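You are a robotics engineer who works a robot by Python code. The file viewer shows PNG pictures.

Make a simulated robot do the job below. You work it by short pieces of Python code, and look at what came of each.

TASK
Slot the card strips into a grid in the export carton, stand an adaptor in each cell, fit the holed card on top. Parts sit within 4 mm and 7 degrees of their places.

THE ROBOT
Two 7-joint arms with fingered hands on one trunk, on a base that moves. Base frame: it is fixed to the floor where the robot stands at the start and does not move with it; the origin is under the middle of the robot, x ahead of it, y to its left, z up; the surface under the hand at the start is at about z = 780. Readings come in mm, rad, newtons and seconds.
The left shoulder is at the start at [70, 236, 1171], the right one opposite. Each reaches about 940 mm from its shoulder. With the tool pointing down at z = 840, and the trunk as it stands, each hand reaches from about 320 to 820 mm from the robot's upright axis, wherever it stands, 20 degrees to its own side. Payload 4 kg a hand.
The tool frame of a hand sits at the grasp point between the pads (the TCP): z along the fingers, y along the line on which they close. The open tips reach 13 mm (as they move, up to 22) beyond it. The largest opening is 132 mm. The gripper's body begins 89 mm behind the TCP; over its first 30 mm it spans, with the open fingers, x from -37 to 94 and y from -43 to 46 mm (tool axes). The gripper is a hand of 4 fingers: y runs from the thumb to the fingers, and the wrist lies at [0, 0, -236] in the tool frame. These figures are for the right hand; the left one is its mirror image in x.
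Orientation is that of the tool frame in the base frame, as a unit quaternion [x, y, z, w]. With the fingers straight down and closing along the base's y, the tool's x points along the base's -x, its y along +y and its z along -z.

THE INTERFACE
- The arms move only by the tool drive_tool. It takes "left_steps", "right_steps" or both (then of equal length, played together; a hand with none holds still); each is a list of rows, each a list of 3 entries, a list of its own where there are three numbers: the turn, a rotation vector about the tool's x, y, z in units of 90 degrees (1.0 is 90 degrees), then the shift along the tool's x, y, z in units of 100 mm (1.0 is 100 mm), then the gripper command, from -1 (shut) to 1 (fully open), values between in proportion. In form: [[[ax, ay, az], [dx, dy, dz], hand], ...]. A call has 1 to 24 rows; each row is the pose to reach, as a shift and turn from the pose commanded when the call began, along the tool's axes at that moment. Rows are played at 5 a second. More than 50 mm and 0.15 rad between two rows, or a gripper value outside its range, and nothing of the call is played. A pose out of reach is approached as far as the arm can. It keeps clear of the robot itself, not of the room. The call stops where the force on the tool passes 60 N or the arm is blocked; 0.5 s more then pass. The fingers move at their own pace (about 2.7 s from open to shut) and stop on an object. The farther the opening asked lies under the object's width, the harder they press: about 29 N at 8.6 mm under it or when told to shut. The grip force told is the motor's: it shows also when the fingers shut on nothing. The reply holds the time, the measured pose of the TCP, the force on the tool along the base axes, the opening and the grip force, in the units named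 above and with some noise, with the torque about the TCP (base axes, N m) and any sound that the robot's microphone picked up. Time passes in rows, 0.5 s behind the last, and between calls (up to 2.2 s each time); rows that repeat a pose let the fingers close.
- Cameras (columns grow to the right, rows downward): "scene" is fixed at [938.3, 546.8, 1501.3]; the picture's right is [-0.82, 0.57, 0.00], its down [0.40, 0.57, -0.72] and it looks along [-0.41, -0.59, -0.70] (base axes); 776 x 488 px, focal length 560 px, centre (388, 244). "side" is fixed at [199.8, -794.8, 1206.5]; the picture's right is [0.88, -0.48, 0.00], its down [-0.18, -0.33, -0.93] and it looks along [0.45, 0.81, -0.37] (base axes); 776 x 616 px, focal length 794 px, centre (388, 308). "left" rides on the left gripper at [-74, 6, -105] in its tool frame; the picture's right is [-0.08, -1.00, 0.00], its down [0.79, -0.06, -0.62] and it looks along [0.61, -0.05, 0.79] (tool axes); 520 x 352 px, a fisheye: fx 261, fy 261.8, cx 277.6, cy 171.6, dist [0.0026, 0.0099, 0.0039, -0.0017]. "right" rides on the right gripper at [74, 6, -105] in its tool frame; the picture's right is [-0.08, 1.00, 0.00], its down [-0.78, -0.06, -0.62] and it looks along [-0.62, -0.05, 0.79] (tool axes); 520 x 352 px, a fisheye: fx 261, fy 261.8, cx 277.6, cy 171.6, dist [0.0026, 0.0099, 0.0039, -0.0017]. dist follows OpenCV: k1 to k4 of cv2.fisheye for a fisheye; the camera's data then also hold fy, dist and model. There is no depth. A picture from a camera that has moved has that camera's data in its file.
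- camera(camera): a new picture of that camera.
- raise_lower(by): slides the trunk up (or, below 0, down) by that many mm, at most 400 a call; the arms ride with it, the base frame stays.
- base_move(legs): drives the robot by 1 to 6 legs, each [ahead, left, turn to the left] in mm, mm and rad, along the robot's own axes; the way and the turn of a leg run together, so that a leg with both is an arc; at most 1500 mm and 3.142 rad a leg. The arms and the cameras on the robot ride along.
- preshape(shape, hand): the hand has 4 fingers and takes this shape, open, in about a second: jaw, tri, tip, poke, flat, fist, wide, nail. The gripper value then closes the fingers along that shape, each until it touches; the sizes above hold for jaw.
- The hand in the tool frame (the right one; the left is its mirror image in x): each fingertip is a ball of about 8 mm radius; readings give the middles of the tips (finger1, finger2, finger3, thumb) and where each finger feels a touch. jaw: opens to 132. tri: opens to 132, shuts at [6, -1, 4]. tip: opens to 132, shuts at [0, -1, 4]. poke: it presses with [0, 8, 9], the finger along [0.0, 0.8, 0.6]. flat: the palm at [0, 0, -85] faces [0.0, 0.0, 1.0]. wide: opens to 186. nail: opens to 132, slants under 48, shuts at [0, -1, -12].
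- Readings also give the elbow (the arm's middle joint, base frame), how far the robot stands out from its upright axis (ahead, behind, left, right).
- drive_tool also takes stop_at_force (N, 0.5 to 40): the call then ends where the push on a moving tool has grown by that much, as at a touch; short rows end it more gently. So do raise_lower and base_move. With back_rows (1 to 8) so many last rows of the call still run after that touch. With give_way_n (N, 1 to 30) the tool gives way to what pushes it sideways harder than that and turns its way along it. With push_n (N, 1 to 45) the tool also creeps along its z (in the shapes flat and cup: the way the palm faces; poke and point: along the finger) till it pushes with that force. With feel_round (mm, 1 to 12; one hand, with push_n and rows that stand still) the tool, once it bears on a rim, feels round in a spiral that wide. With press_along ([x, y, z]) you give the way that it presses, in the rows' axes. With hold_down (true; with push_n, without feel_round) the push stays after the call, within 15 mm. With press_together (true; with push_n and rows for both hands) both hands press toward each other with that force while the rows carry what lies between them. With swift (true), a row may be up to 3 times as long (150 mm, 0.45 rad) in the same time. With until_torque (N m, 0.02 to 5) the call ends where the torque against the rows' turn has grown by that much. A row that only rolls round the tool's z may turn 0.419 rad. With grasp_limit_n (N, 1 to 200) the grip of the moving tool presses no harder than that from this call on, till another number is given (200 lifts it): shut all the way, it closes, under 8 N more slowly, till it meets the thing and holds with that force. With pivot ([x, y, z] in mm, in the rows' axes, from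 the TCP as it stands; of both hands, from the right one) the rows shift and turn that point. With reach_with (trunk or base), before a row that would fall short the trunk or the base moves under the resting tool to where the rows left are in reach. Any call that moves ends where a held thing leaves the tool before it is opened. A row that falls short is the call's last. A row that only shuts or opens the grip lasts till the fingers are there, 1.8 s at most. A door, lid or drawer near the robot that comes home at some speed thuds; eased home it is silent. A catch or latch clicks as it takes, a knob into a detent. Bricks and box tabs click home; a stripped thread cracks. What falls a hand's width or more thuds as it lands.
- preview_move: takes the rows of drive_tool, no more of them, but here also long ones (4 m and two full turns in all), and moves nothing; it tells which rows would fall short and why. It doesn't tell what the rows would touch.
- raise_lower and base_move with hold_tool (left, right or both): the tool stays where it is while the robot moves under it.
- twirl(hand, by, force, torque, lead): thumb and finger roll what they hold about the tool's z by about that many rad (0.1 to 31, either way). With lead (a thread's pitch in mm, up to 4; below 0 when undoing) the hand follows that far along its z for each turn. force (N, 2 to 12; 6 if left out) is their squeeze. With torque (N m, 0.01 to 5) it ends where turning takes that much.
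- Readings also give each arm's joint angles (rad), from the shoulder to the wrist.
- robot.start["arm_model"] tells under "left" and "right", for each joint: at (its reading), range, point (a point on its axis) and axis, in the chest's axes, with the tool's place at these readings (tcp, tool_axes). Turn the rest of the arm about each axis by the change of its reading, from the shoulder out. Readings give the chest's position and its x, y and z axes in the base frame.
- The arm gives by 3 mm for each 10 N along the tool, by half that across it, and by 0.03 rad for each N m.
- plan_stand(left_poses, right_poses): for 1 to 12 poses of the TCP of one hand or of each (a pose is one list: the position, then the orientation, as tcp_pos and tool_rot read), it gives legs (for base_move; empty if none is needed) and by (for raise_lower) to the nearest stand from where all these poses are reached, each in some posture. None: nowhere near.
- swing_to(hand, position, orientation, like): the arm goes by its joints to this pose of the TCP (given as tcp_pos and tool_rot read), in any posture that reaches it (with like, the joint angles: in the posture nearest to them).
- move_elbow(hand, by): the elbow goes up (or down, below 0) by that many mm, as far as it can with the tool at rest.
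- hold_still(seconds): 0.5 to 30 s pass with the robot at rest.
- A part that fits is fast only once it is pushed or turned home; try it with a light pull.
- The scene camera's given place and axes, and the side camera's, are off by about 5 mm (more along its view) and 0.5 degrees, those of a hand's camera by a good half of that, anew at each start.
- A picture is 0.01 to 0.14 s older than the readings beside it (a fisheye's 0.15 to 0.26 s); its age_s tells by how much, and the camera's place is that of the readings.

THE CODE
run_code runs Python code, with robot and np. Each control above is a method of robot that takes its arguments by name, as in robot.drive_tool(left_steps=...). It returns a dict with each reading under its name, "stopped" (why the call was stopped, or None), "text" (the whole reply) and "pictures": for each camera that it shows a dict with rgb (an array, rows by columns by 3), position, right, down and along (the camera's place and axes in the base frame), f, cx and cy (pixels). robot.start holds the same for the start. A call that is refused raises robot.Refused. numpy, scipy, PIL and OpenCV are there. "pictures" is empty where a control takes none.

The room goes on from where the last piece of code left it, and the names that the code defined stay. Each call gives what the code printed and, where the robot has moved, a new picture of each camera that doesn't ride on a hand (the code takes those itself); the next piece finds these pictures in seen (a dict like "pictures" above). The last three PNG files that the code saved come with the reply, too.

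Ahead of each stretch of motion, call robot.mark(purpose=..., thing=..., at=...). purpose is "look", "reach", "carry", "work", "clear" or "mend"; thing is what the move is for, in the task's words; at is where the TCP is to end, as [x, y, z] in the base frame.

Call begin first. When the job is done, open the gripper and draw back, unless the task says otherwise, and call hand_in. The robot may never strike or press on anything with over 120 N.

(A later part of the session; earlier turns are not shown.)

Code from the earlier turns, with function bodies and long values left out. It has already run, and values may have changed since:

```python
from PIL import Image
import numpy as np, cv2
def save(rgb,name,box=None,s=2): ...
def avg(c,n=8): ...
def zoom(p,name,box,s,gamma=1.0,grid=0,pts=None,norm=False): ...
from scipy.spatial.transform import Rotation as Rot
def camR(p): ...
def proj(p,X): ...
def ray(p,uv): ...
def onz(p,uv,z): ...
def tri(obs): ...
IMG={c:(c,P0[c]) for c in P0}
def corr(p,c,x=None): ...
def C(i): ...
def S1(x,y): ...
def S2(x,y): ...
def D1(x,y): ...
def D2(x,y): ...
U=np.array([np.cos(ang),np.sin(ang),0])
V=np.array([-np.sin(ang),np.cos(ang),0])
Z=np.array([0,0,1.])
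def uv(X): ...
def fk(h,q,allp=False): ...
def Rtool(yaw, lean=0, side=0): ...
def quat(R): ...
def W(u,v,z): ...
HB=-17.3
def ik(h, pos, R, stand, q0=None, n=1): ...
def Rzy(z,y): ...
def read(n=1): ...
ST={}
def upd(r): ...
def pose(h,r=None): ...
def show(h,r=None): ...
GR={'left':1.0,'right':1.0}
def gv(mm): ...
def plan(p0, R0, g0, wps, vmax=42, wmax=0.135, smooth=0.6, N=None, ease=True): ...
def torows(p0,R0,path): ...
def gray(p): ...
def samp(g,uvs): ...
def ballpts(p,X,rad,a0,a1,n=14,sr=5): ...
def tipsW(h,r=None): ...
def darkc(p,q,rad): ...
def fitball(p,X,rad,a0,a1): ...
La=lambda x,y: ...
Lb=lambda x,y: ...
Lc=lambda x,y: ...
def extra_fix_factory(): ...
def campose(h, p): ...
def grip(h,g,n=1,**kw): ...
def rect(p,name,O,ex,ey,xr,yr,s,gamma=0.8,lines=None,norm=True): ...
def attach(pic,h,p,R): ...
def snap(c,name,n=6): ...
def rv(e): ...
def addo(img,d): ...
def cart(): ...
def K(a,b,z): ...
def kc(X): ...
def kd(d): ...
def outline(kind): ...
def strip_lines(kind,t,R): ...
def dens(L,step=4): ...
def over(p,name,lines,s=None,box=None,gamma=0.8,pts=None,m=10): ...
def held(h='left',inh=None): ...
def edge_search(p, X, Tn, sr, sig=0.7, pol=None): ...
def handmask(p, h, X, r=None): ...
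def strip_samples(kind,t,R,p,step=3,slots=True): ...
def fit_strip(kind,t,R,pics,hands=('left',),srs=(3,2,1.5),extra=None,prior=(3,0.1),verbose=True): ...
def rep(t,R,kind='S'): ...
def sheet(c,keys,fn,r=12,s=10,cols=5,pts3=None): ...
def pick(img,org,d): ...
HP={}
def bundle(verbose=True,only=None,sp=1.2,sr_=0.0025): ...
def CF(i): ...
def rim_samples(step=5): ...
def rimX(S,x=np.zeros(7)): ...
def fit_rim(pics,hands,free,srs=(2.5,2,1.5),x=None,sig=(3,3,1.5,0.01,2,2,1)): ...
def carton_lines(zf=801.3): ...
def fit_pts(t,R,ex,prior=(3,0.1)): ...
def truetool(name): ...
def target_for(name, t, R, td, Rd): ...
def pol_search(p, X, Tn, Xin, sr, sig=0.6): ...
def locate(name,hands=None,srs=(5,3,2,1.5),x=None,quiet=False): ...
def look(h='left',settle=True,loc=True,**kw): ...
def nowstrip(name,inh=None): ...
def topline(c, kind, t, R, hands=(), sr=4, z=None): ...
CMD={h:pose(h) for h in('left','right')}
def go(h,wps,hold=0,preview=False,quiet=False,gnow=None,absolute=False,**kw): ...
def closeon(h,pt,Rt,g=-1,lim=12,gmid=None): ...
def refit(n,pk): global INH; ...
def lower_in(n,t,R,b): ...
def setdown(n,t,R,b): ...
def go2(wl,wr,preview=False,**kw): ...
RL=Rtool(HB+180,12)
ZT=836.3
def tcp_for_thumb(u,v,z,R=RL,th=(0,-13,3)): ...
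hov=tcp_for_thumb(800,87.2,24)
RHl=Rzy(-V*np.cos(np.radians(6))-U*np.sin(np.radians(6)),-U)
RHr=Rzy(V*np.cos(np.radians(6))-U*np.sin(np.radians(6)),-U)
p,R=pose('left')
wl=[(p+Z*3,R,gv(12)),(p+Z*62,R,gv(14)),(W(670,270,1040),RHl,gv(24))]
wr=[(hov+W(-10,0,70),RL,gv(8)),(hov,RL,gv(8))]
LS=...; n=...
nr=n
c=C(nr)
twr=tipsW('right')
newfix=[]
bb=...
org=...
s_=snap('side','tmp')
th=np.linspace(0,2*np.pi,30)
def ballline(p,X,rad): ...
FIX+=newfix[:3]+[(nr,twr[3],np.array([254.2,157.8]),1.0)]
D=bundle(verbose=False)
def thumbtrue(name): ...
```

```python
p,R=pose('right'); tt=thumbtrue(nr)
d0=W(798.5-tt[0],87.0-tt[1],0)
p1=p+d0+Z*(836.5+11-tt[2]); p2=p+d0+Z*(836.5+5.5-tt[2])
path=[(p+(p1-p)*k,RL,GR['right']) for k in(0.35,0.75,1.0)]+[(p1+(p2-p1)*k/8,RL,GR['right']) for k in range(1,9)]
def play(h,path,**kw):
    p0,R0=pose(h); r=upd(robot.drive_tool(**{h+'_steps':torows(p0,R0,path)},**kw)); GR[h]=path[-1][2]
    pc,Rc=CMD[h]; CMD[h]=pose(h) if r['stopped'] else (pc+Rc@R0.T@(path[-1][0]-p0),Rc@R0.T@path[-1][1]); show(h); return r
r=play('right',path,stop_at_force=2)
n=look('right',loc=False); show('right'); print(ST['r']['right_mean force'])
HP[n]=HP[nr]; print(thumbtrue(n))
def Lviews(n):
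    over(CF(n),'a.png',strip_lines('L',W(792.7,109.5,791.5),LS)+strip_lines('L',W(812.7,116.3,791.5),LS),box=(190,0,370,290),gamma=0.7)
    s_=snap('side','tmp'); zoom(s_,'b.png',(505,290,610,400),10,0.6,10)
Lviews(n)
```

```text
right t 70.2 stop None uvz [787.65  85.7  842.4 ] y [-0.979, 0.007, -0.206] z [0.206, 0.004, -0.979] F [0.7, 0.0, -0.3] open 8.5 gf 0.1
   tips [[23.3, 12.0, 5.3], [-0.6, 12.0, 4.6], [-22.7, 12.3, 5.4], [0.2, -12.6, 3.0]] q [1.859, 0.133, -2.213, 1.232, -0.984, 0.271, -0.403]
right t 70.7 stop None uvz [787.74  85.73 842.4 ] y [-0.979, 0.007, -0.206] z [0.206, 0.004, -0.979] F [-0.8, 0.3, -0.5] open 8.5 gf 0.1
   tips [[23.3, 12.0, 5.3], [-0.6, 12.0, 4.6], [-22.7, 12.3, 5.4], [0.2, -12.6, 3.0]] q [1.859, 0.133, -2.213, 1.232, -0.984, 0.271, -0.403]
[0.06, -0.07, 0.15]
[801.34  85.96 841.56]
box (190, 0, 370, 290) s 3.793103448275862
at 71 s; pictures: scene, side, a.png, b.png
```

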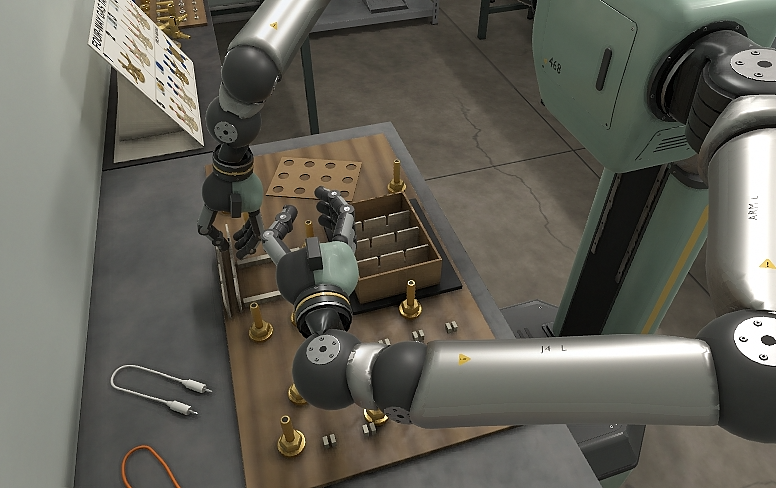

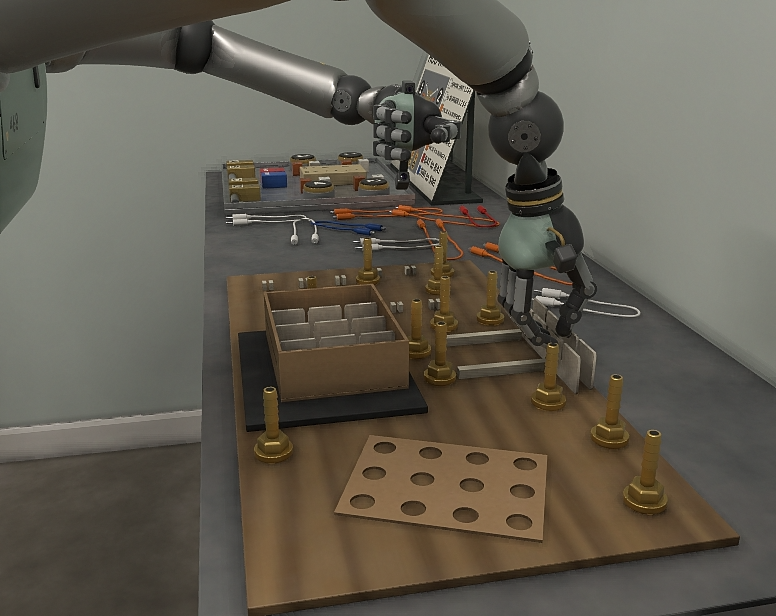

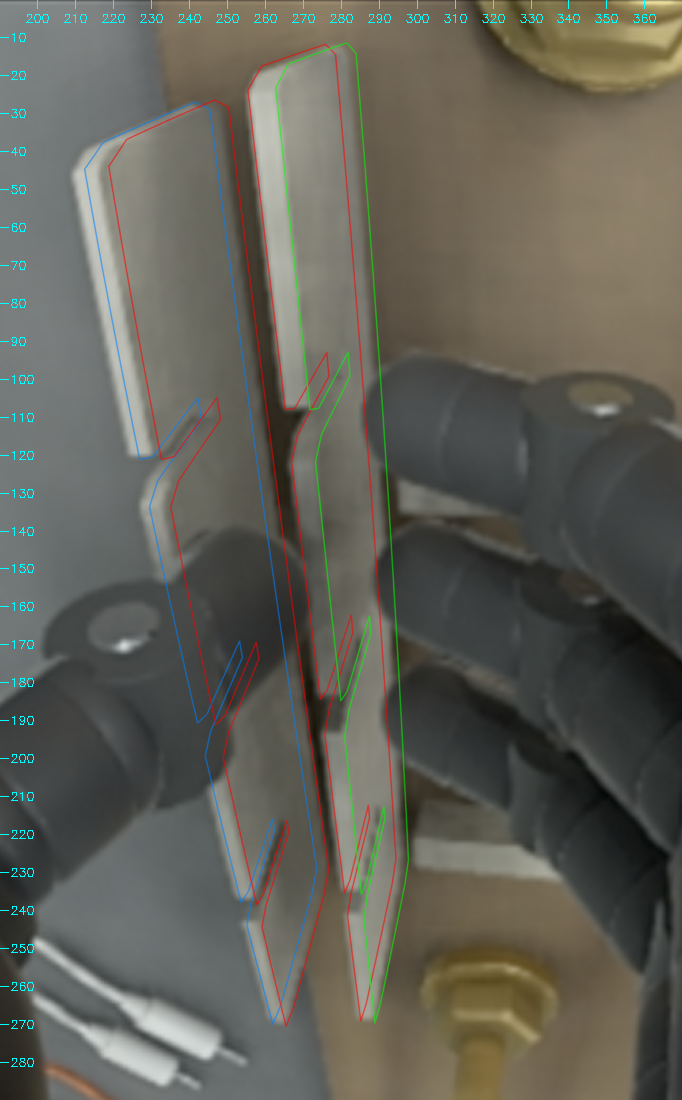

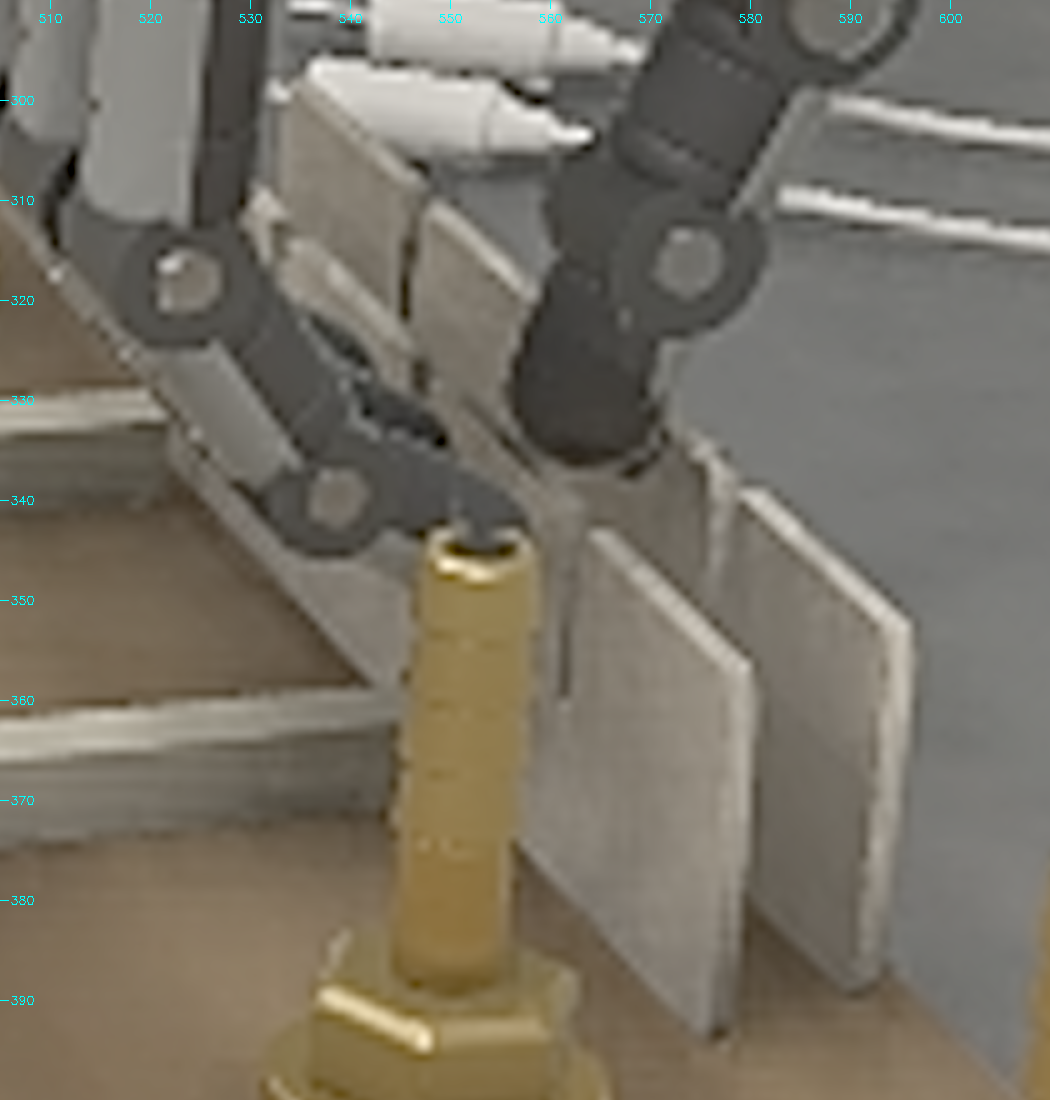

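```python
p,R=pose('right'); print('meas-cmd',uv(p-CMD['right'][0]))
path=[(p+W(-5*k,0,-1.0*k*k),R,GR['right']) for k in(0.25,0.5,0.75,1.0)]
r=play('right',path,stop_at_force=4)
n=look('right',loc=False); show('right'); print(ST['r']['right_mean force'])
HP[n]=HP[nr]; print(thumbtrue(n)); Lviews(n)
```

```text
meas-cmd [-0.41  0.74 -0.16]
right t 71.9 stop None uvz [781.79  85.35 842.6 ] y [-0.979, 0.007, -0.206] z [0.206, 0.004, -0.979] F [0.0, -0.4, -0.3] open 8.5 gf 0.1
   tips [[23.3, 12.0, 5.3], [-0.6, 12.0, 4.6], [-22.7, 12.3, 5.4], [0.2, -12.6, 3.0]] q [1.862, 0.145, -2.208, 1.258, -0.984, 0.257, -0.393]
right t 72.4 stop None uvz [782.17  85.46 840.6 ] y [-0.979, 0.007, -0.206] z [0.206, 0.004, -0.979] F [-0.1, 0.2, 0.3] open 8.5 gf 0.0
   tips [[23.3, 12.0, 5.3], [-0.6, 12.0, 4.6], [-22.7, 12.3, 5.4], [0.2, -12.6, 3.0]] q [1.861, 0.143, -2.208, 1.257, -0.984, 0.257, -0.393]
[-0.17, -0.32, 0.04]
[795.77  85.69 839.76]
box (190, 0, 370, 290) s 3.793103448275862
at 72 s; pictures: scene, side, a.png, b.png
```

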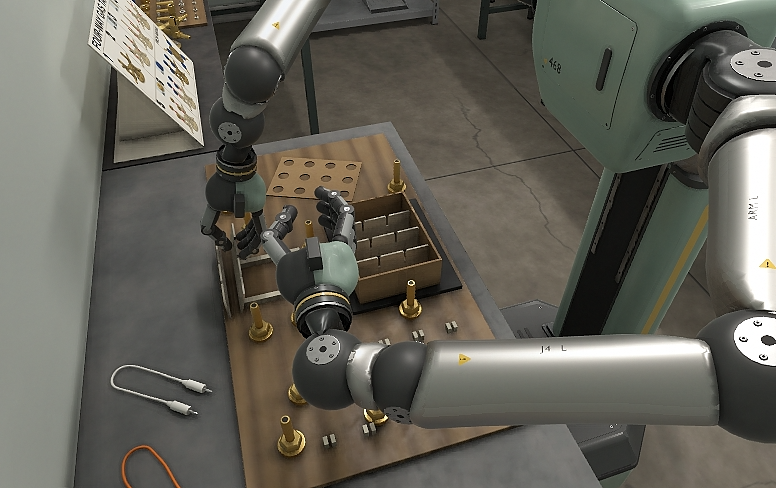

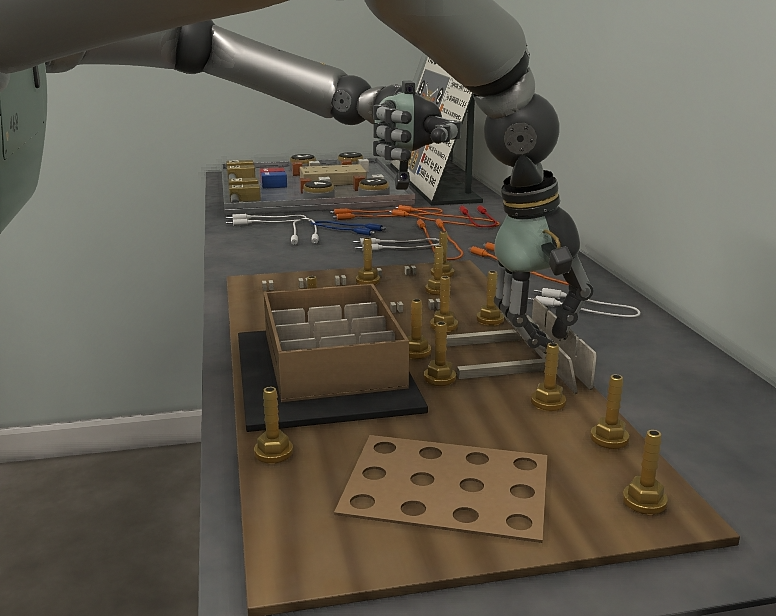

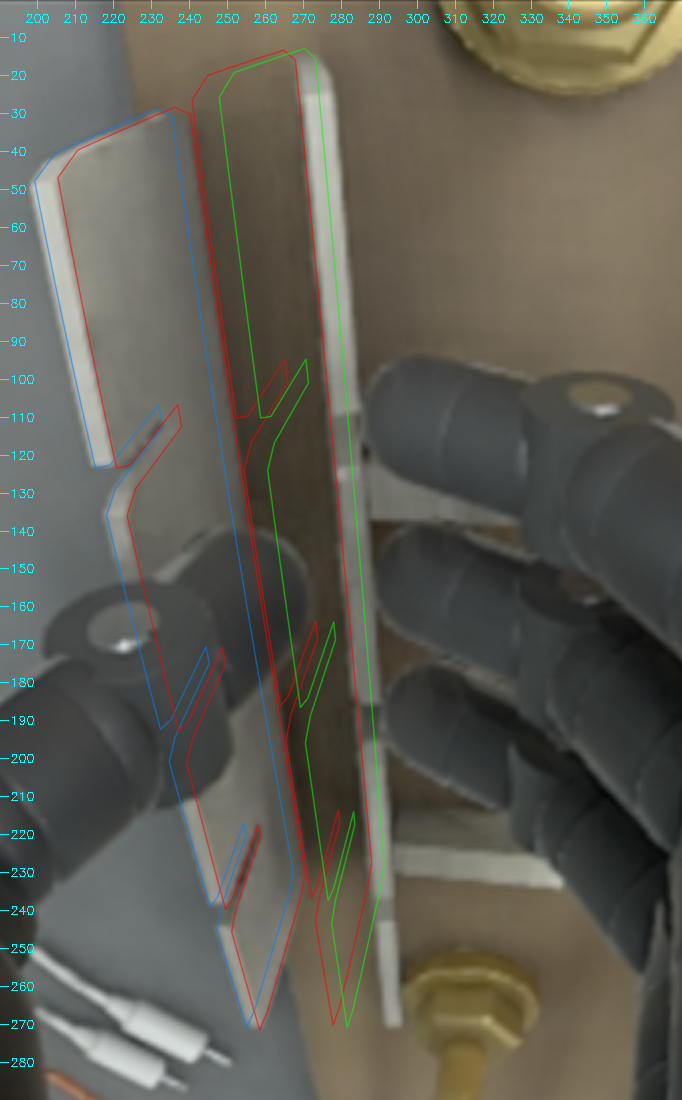

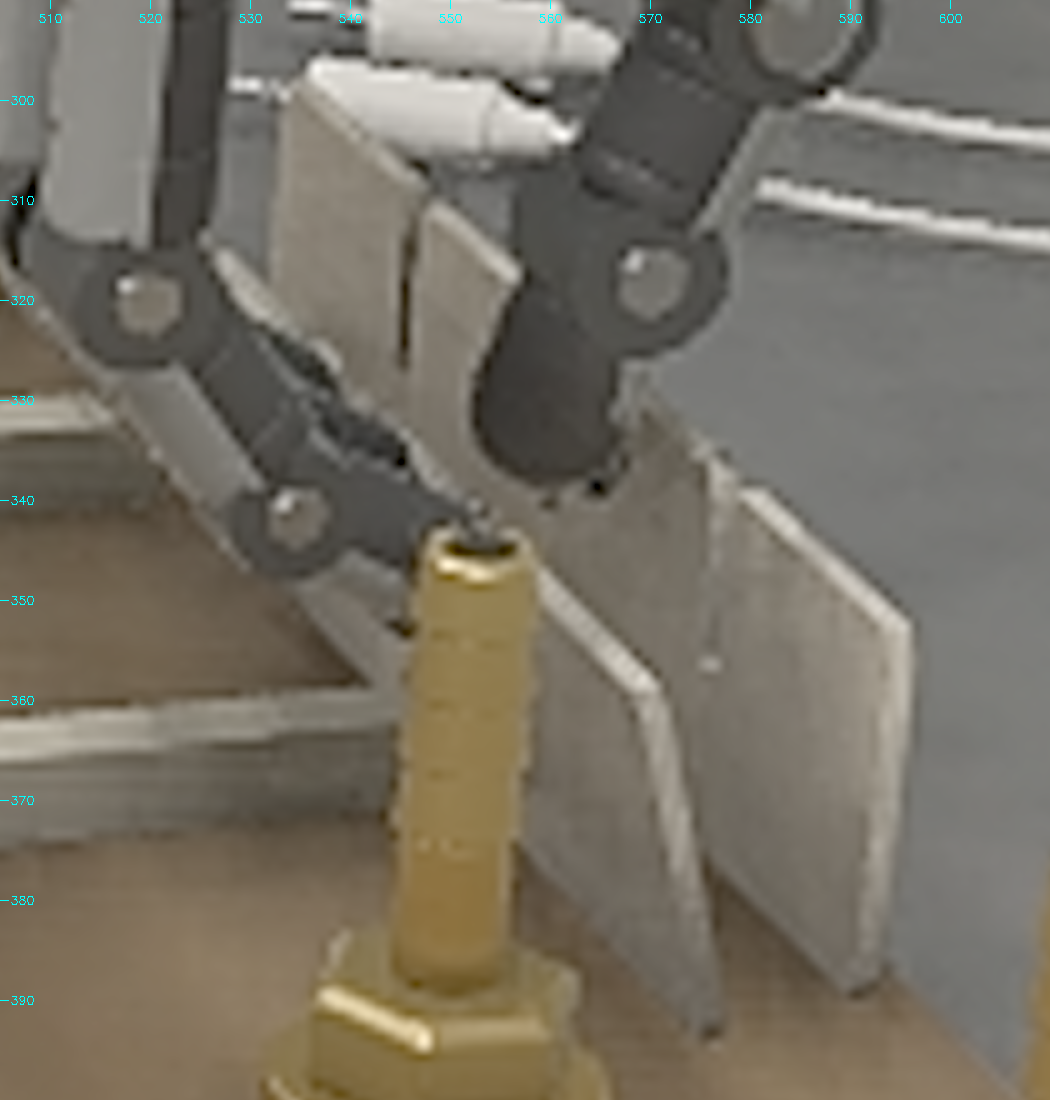

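```python
p,R=pose('right')
path=[(p+W(-0.6*k,0.5*k,-7.3*k),R,GR['right']) for k in(0.3,0.65,1.0)]
r=play('right',path,stop_at_force=4)
print(uv(tipsW('right')[3]))
if not r['stopped']:
    r=grip('right',-1,1,grasp_limit_n=14)
n=look('right',loc=False); show('right'); print(ST['r']['right_mean force'])
HP[n]=HP[nr]; print(thumbtrue(n)); Lviews(n)
```

```text
right t 73.3 stop None uvz [780.3   86.77 834.2 ] y [-0.979, 0.007, -0.206] z [0.206, 0.004, -0.979] F [-0.4, 0.4, -0.8] open 8.5 gf 0.1
   tips [[23.3, 12.0, 5.3], [-0.6, 12.0, 4.6], [-22.7, 12.3, 5.4], [0.2, -12.6, 3.0]] q [1.848, 0.143, -2.21, 1.258, -0.977, 0.244, -0.389]
[793.24  86.49 833.85]
right t 74.2 stop None uvz [780.39  86.8  834.5 ] y [-0.979, 0.007, -0.206] z [0.206, 0.004, -0.979] F [0.6, 0.0, -0.4] open 0.0 gf 13.9
   tips [[23.1, 6.4, 4.4], [0.5, 7.5, 5.3], [-22.8, 7.2, 5.4], [0.1, -8.8, 2.9]] q [1.848, 0.143, -2.21, 1.258, -0.977, 0.244, -0.389]
    right_touch [[22.9, 1.4, 3.8], [1.0, 1.1, 4.3], [-23.1, 1.2, 3.8], [-0.2, -1.7, 3.4]]
right t 74.8 stop None uvz [780.3   86.77 834.5 ] y [-0.979, 0.007, -0.206] z [0.206, 0.004, -0.979] F [0.3, 1.0, -0.2] open 1.6 gf 14.1
   tips [[23.1, 6.4, 4.4], [0.5, 7.5, 5.3], [-22.8, 7.2, 5.4], [0.3, -8.2, 3.1]] q [1.848, 0.143, -2.21, 1.258, -0.977, 0.244, -0.389]
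    right_touch [[22.8, 0.7, 4.3], [-0.4, 0.6, 4.0], [-23.4, 2.2, 3.9], [0.4, -2.3, 3.0]]
[-0.24, -0.16, 0.06]
[789.61  86.92 832.66]
box (190, 0, 370, 290) s 3.793103448275862
at 75 s; pictures: scene, side, a.png, b.png
```

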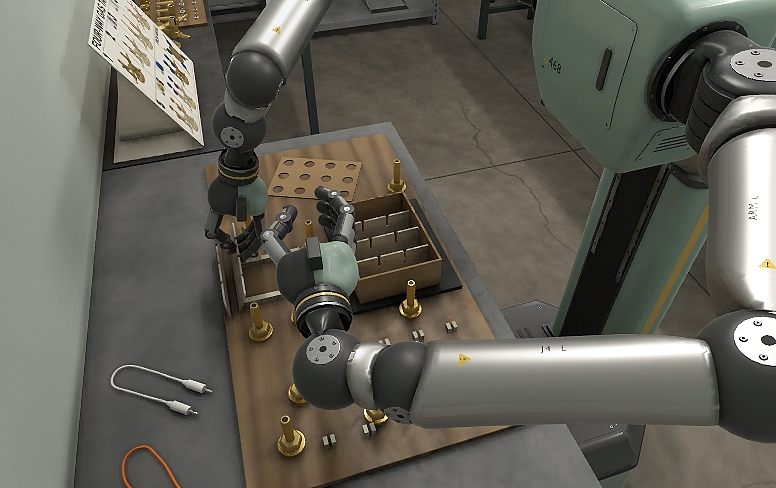

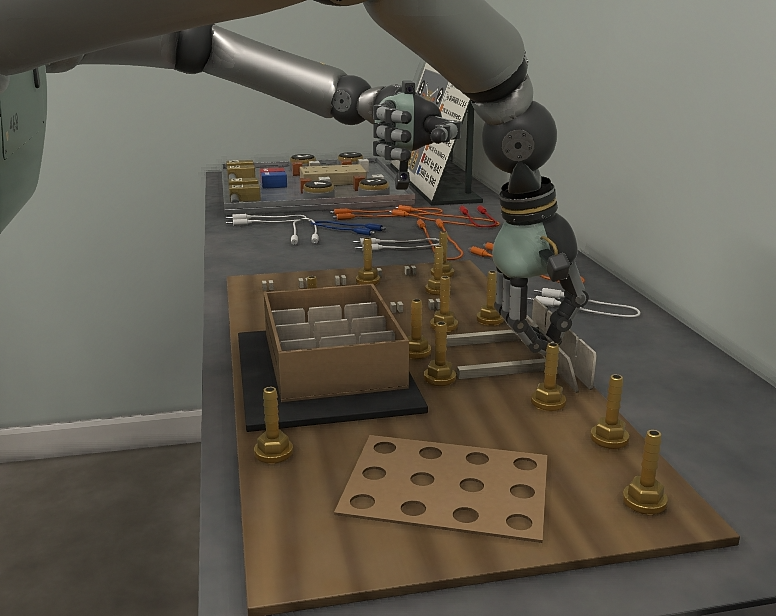

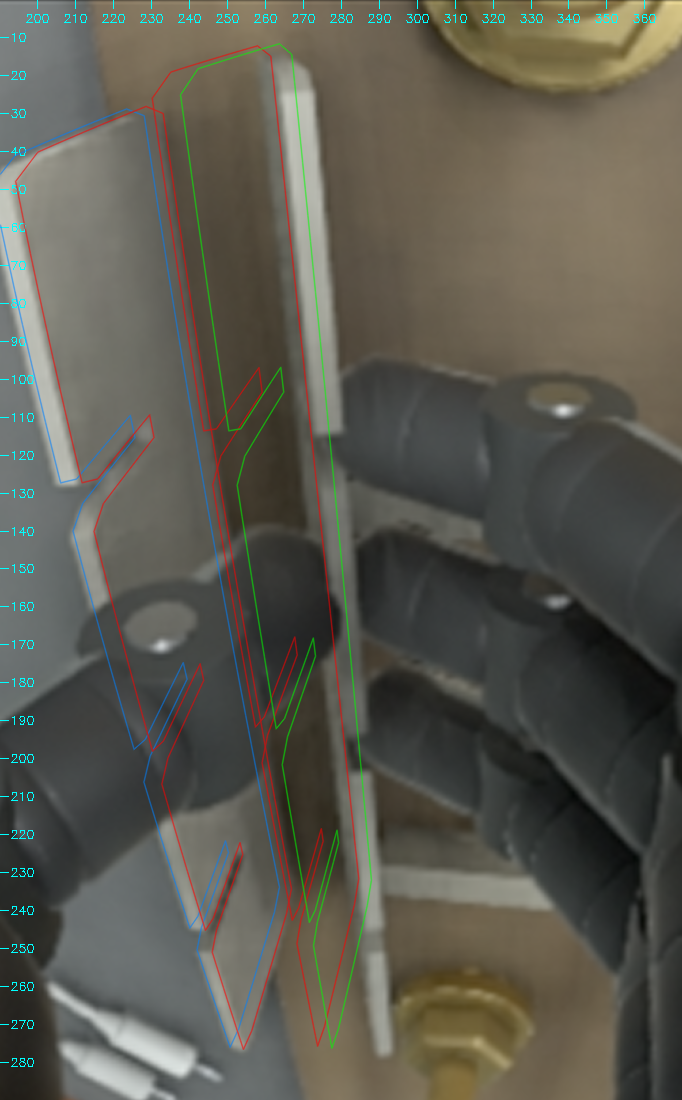

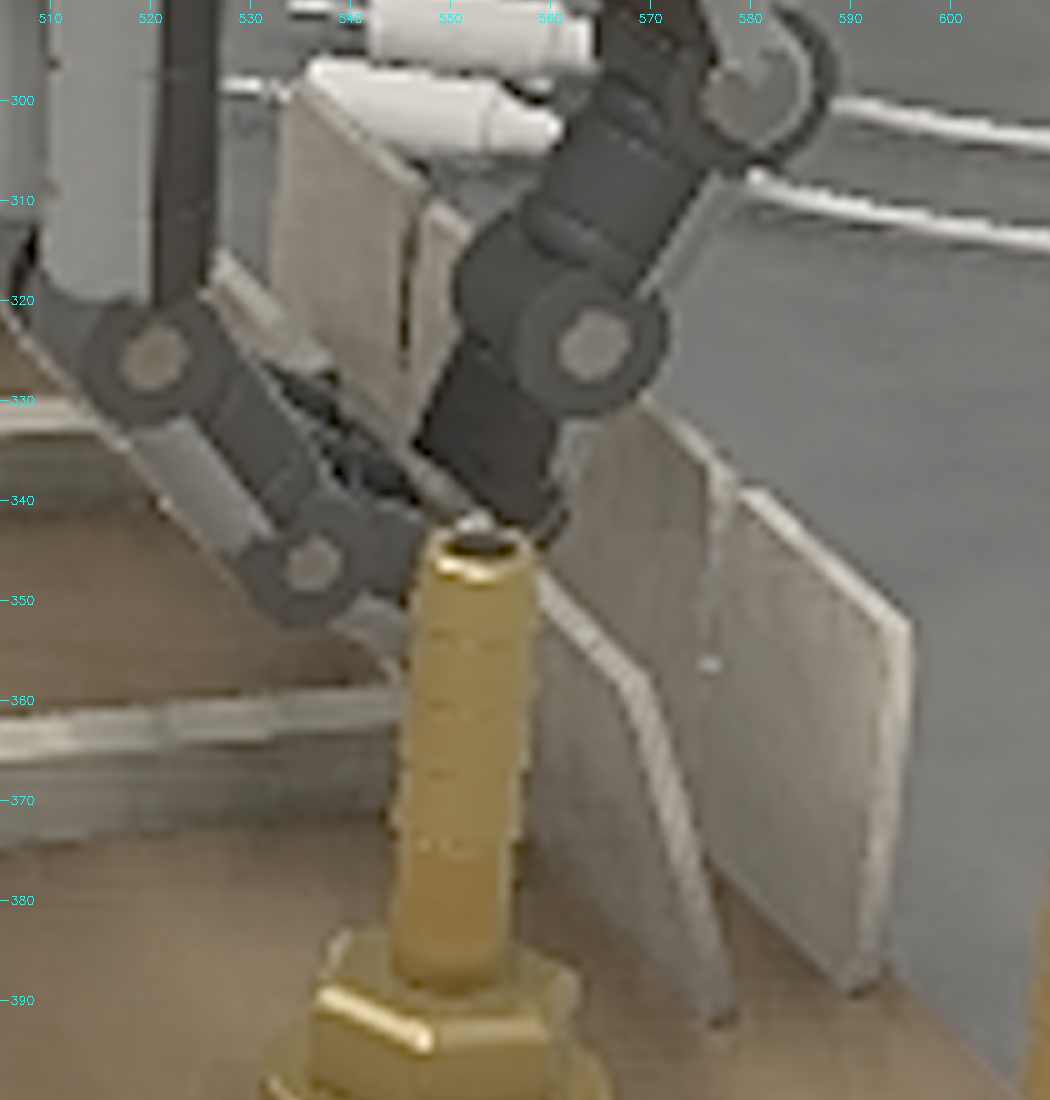

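```python
pt,Rt=truetool(n)
Rl=Rot.from_rotvec(-V*np.radians(18)).as_matrix()@LS
tl=W(793.3,109.5,791.9); print(uv(tl+45*Rl[:,2]))
INR=(Rt.T@(tl-pt),Rt.T@Rl); print(INR[0],np.degrees(Rot.from_matrix(INR[1]@np.diag([-1,1,-1.])).as_rotvec()))
p,R=pose('right'); HO=W(680,140,1016)
robot.mark(purpose='carry',thing='long card strip',at=HO.tolist())
wps=[(p+W(-4,0,85),R),(HO,RHr)]
if go('right',wps,preview=True):
    r=go('right',wps,smooth=0.4)
    n=look('right',loc=False); nl=look('left',settle=False,loc=False)
    p,R=pose('right'); t,Rs_=p+R@INR[0],R@INR[1]; L=strip_lines('L',t,Rs_)
    over(C(n),'a.png',L,box=(200,0,370,300),gamma=0.7); over(C(nl),'b.png',L,box=(200,0,370,300),gamma=0.7)
    s_=snap('scene','sc_h'); a=over(s_,None,L,s=4,m=40); s2=snap('side','sd_h'); b=over(s2,None,L,s=3,m=40)
    H_=max(a.shape[0],b.shape[0]); Image.fromarray(np.hstack([np.pad(x,((0,H_-x.shape[0]),(0,0),(0,0))) for x in(a,b)])).save('c.png')
```

```text
[779.39 109.5  834.7 ]
[-22.14  -3.3   43.81] [ 6.13  0.14 -0.35]
15 every row is in reach
right 
right t 78.9 stop None uvz [ 678.41  140.5  1015.1 ] y [-0.994, -0.108, -0.003] z [-0.108, 0.994, 0.001] F [-0.3, -0.1, -0.1] open 1.3 gf 13.7
   tips [[23.1, 6.4, 4.4], [0.5, 7.5, 5.3], [-22.8, 7.2, 5.4], [0.3, -8.2, 3.1]] q [1.258, 0.827, -1.503, 1.546, -0.126, 0.951, -0.365]
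    right_touch [[22.6, 1.2, 4.3], [-0.4, 1.7, 4.0], [-22.9, 2.0, 4.2], [0.2, -1.4, 2.8]]
   err [-1.59  0.5  -0.9 ] [ 0.09 -0.16  0.23] vs cmd [-3.12  1.81 -0.22]
box (200, 0, 370, 300) s 3.6666666666666665
box (200, 0, 370, 300) s 3.6666666666666665
box (236, 62, 339, 261) s 4
box (399, 30, 496, 272) s 3
at 79 s; pictures: scene, side, a.png, b.png, c.png
```

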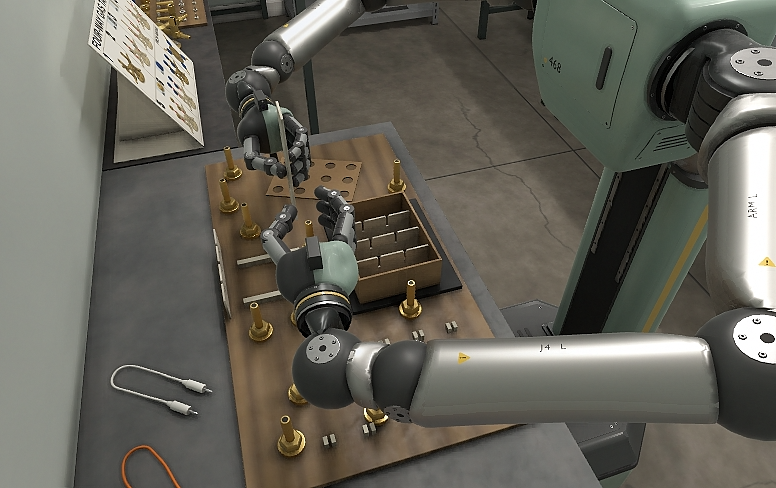

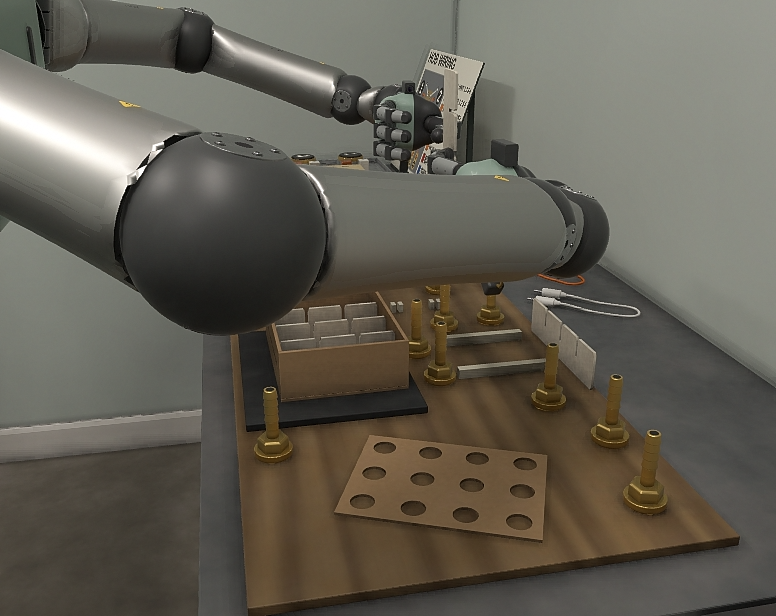

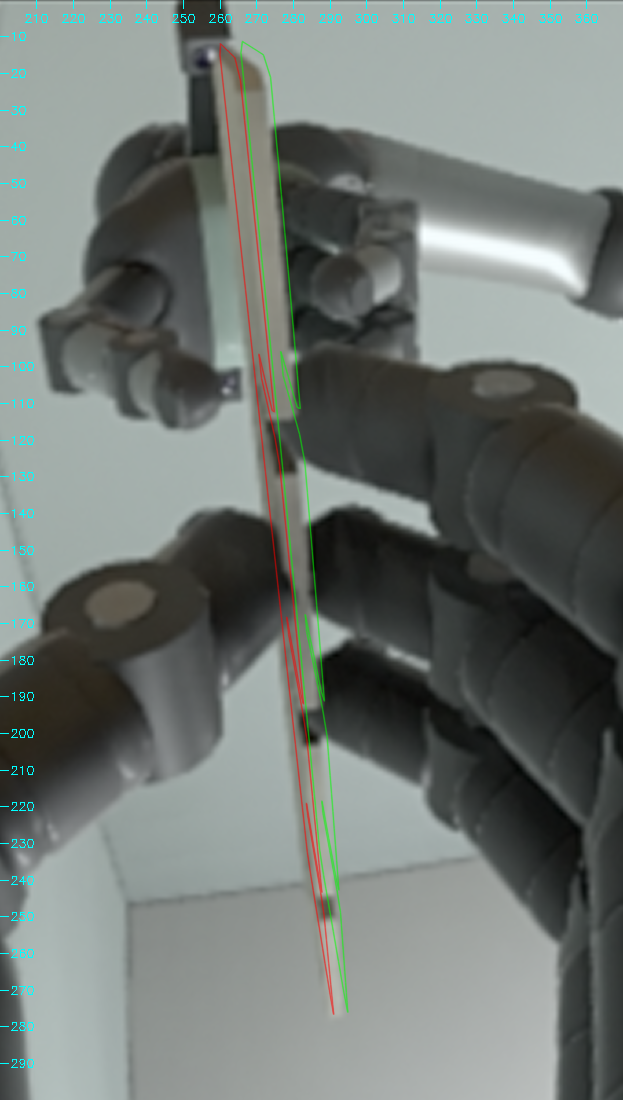

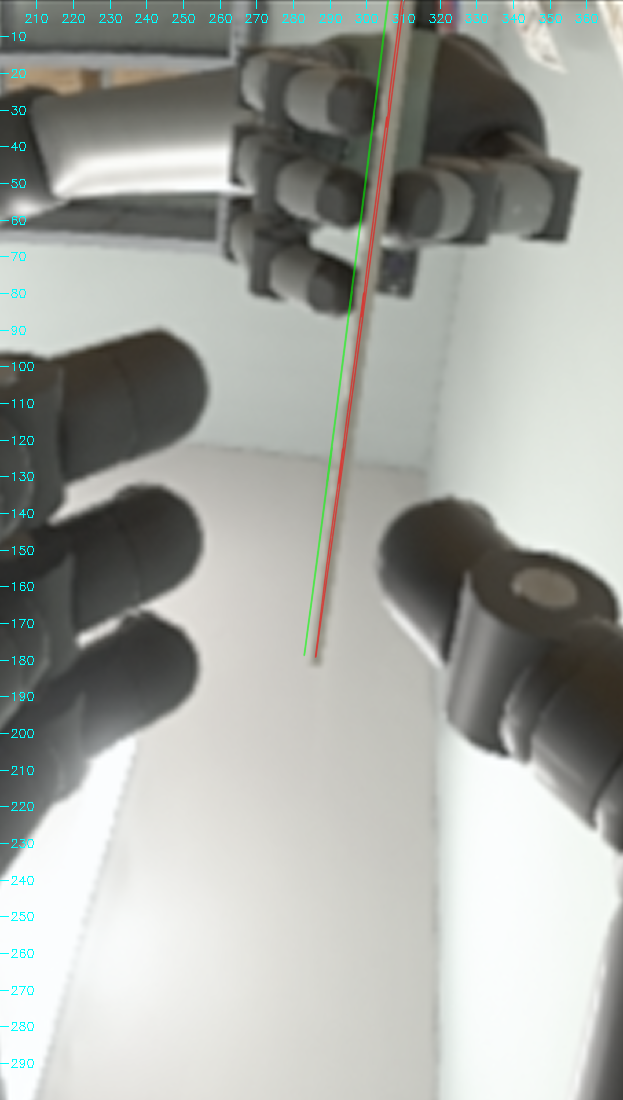

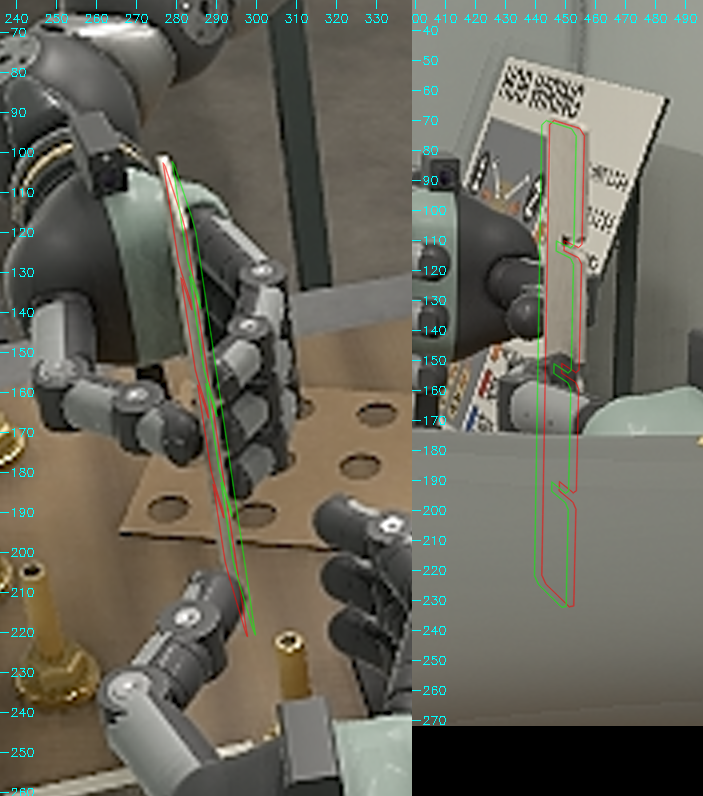

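```python
p,R=pose('right'); t,Rs_=p+R@INR[0],R@INR[1]; print(uv(t),uv(Rs_[:,0]),uv(Rs_[:,2]))
gl=t+Rs_[:,2]*2.5+U*0.8
robot.mark(purpose='reach',thing='long card strip',at=gl.tolist())
r=go('left',[(gl+V*25,RHl,gv(20)),(gl,RHl,gv(15))],vmax=25,smooth=0.3,absolute=False)
nl=look('left',loc=False); show('left'); show('right')
p,R=pose('right'); t,Rs_=p+R@INR[0],R@INR[1]
over(C(nl),'b.png',strip_lines('L',t,Rs_),box=(200,0,370,300),gamma=0.7)
pl,Rl_=pose('left'); print('strip in left tool',Rl_.T@(t-pl))
```

```text
[ 676.94  184.33 1037.11] [-0.01  0.    1.  ] [ 0. -1.  0.]
left t 81.7 stop None uvz [ 677.91  182.45 1037.1 ] y [-0.994, 0.113, -0.001] z [-0.113, -0.994, -0.004] F [-0.4, -0.3, 0.0] open 15.5 gf 0.1
   tips [[-22.4, 16.1, 5.9], [-0.5, 15.7, 3.9], [23.2, 14.9, 4.7], [-0.2, -17.2, 4.3]] q [1.44, 0.826, -1.756, 1.569, 0.154, 0.942, -0.161]
   err [ 0.17  0.62 -0.01] [ 0.24 -0.09 -0.47] vs cmd [ 2.29  0.27 -1.11]
left t 82.2 stop None uvz [ 678.07  182.6  1037.1 ] y [-0.994, 0.111, -0.002] z [-0.111, -0.994, -0.002] F [0.7, 0.8, 0.2] open 15.5 gf 0.0
   tips [[-22.4, 16.1, 5.9], [-0.5, 15.7, 3.9], [22.0, 15.8, 5.4], [-0.2, -17.2, 4.3]] q [1.44, 0.826, -1.756, 1.567, 0.154, 0.942, -0.159]
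right t 82.2 stop None uvz [ 678.53  140.12 1015.1 ] y [-0.994, -0.108, -0.003] z [-0.108, 0.994, 0.001] F [-0.2, 0.3, 0.2] open 1.3 gf 13.9
   tips [[23.1, 6.4, 4.4], [0.5, 7.5, 5.3], [-22.8, 7.2, 5.4], [0.3, -8.2, 3.1]] q [1.258, 0.829, -1.503, 1.546, -0.126, 0.951, -0.365]
    right_touch [[22.9, 0.8, 4.5], [0.1, 2.0, 4.5], [-22.2, 2.5, 4.7], [0.6, -1.0, 2.7]]
box (200, 0, 370, 300) s 3.6666666666666665
strip in left tool [ 0.21  1.23 -1.26]
at 82 s; pictures: scene, side, b.png
```

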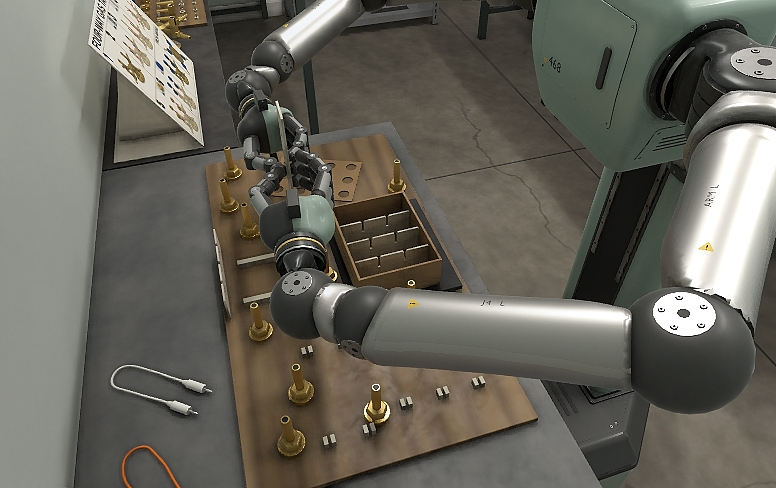

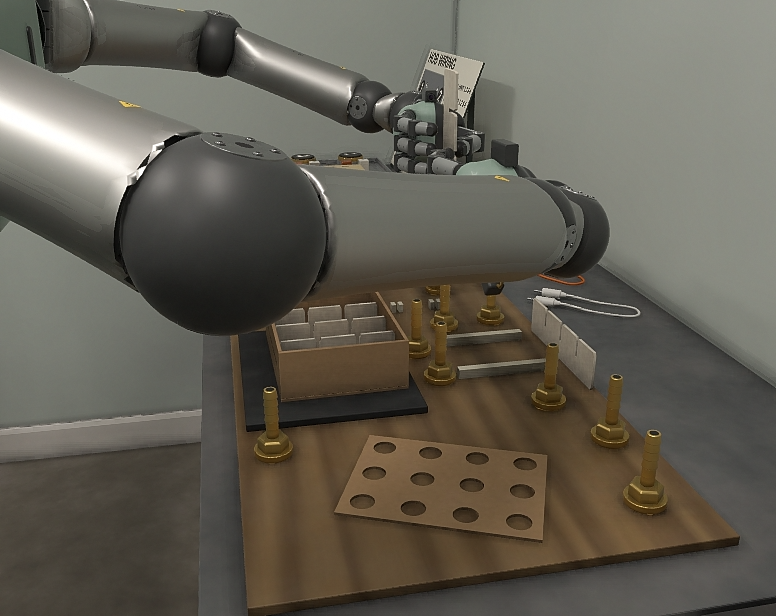

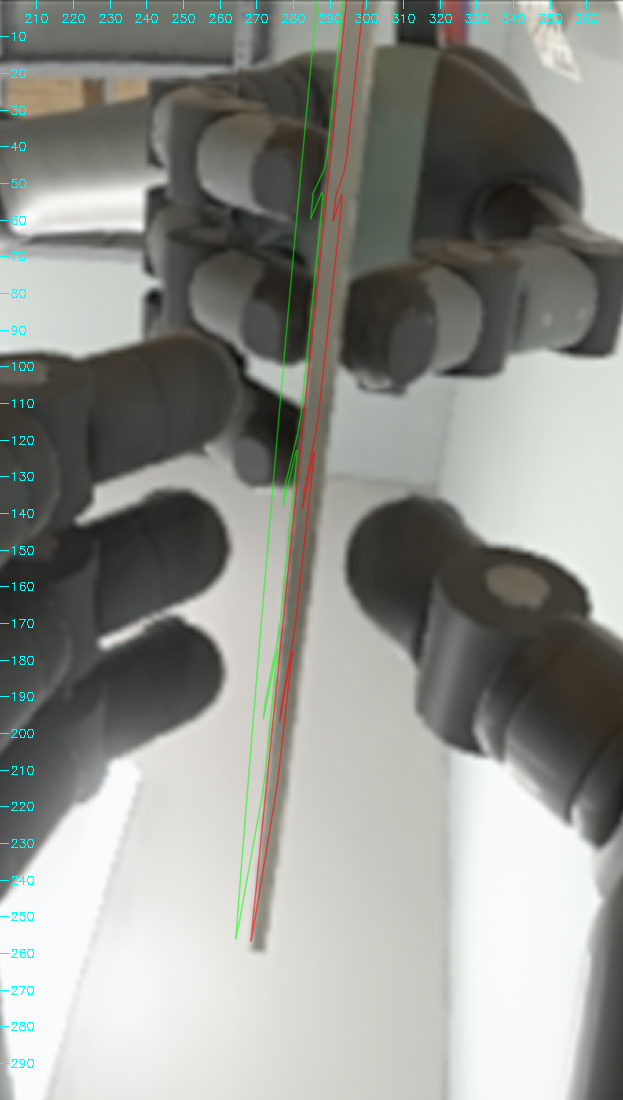

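```python
r=grip('left',-1,1,grasp_limit_n=14)
if r['left_gripper_force']<11: r=grip('left',-1,1)
if r['left_gripper_force']>11 and len(r.get('left_touch',[]))>=3:
    p,R=pose('right')
    robot.mark(purpose='clear',thing='long card strip',at=(p-V*60).tolist())
    path=[(p,R,gv(16)),(p,R,gv(16))]+[(p-V*d,R,gv(16)) for d in(8,28,50,60)]
    r=play('right',path); show('left')
    nl=look('left',loc=False)
    zoom(C(nl),'b.png',(200,0,370,300),3.6,0.7,10)
```

```text
left t 83.5 stop None uvz [ 678.04  182.38 1037.  ] y [-0.994, 0.112, -0.0] z [-0.112, -0.994, -0.003] F [-0.1, -0.4, 0.2] open 1.0 gf 14.1
   tips [[-22.7, 6.7, 4.4], [0.1, 7.3, 4.9], [22.9, 7.9, 4.8], [0.1, -9.1, 3.6]] q [1.44, 0.826, -1.756, 1.569, 0.154, 0.942, -0.159]
    left_touch [[-22.8, 1.0, 4.5], [-0.2, 0.2, 3.3], [23.3, 0.5, 4.0], [0.6, -2.1, 3.8]]
right t 86.2 stop None uvz [ 679.32   79.4  1015.2 ] y [-0.994, -0.11, 0.0] z [-0.11, 0.994, 0.0] F [0.0, 0.1, 0.0] open 16.2 gf 0.1
   tips [[22.7, 14.7, 5.5], [0.1, 15.1, 5.4], [-23.1, 15.3, 5.3], [0.0, -16.8, 2.6]] q [1.258, 0.923, -1.501, 1.522, -0.143, 1.07, -0.38]
left t 86.2 stop None uvz [ 678.13  182.41 1037.1 ] y [-0.994, 0.109, -0.0] z [-0.109, -0.994, -0.003] F [0.2, 0.2, -0.7] open 0.5 gf 14.1
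   tips [[-23.7, 8.5, 5.6], [0.1, 7.3, 4.9], [22.5, 7.2, 3.7], [-0.2, -7.6, 3.6]] q [1.44, 0.826, -1.756, 1.567, 0.154, 0.942, -0.159]
    left_touch [[-22.9, 1.7, 4.8], [0.9, 2.0, 4.0], [22.7, 1.9, 4.6], [0.2, -0.9, 4.5]]
at 87 s; pictures: scene, side, b.png
```

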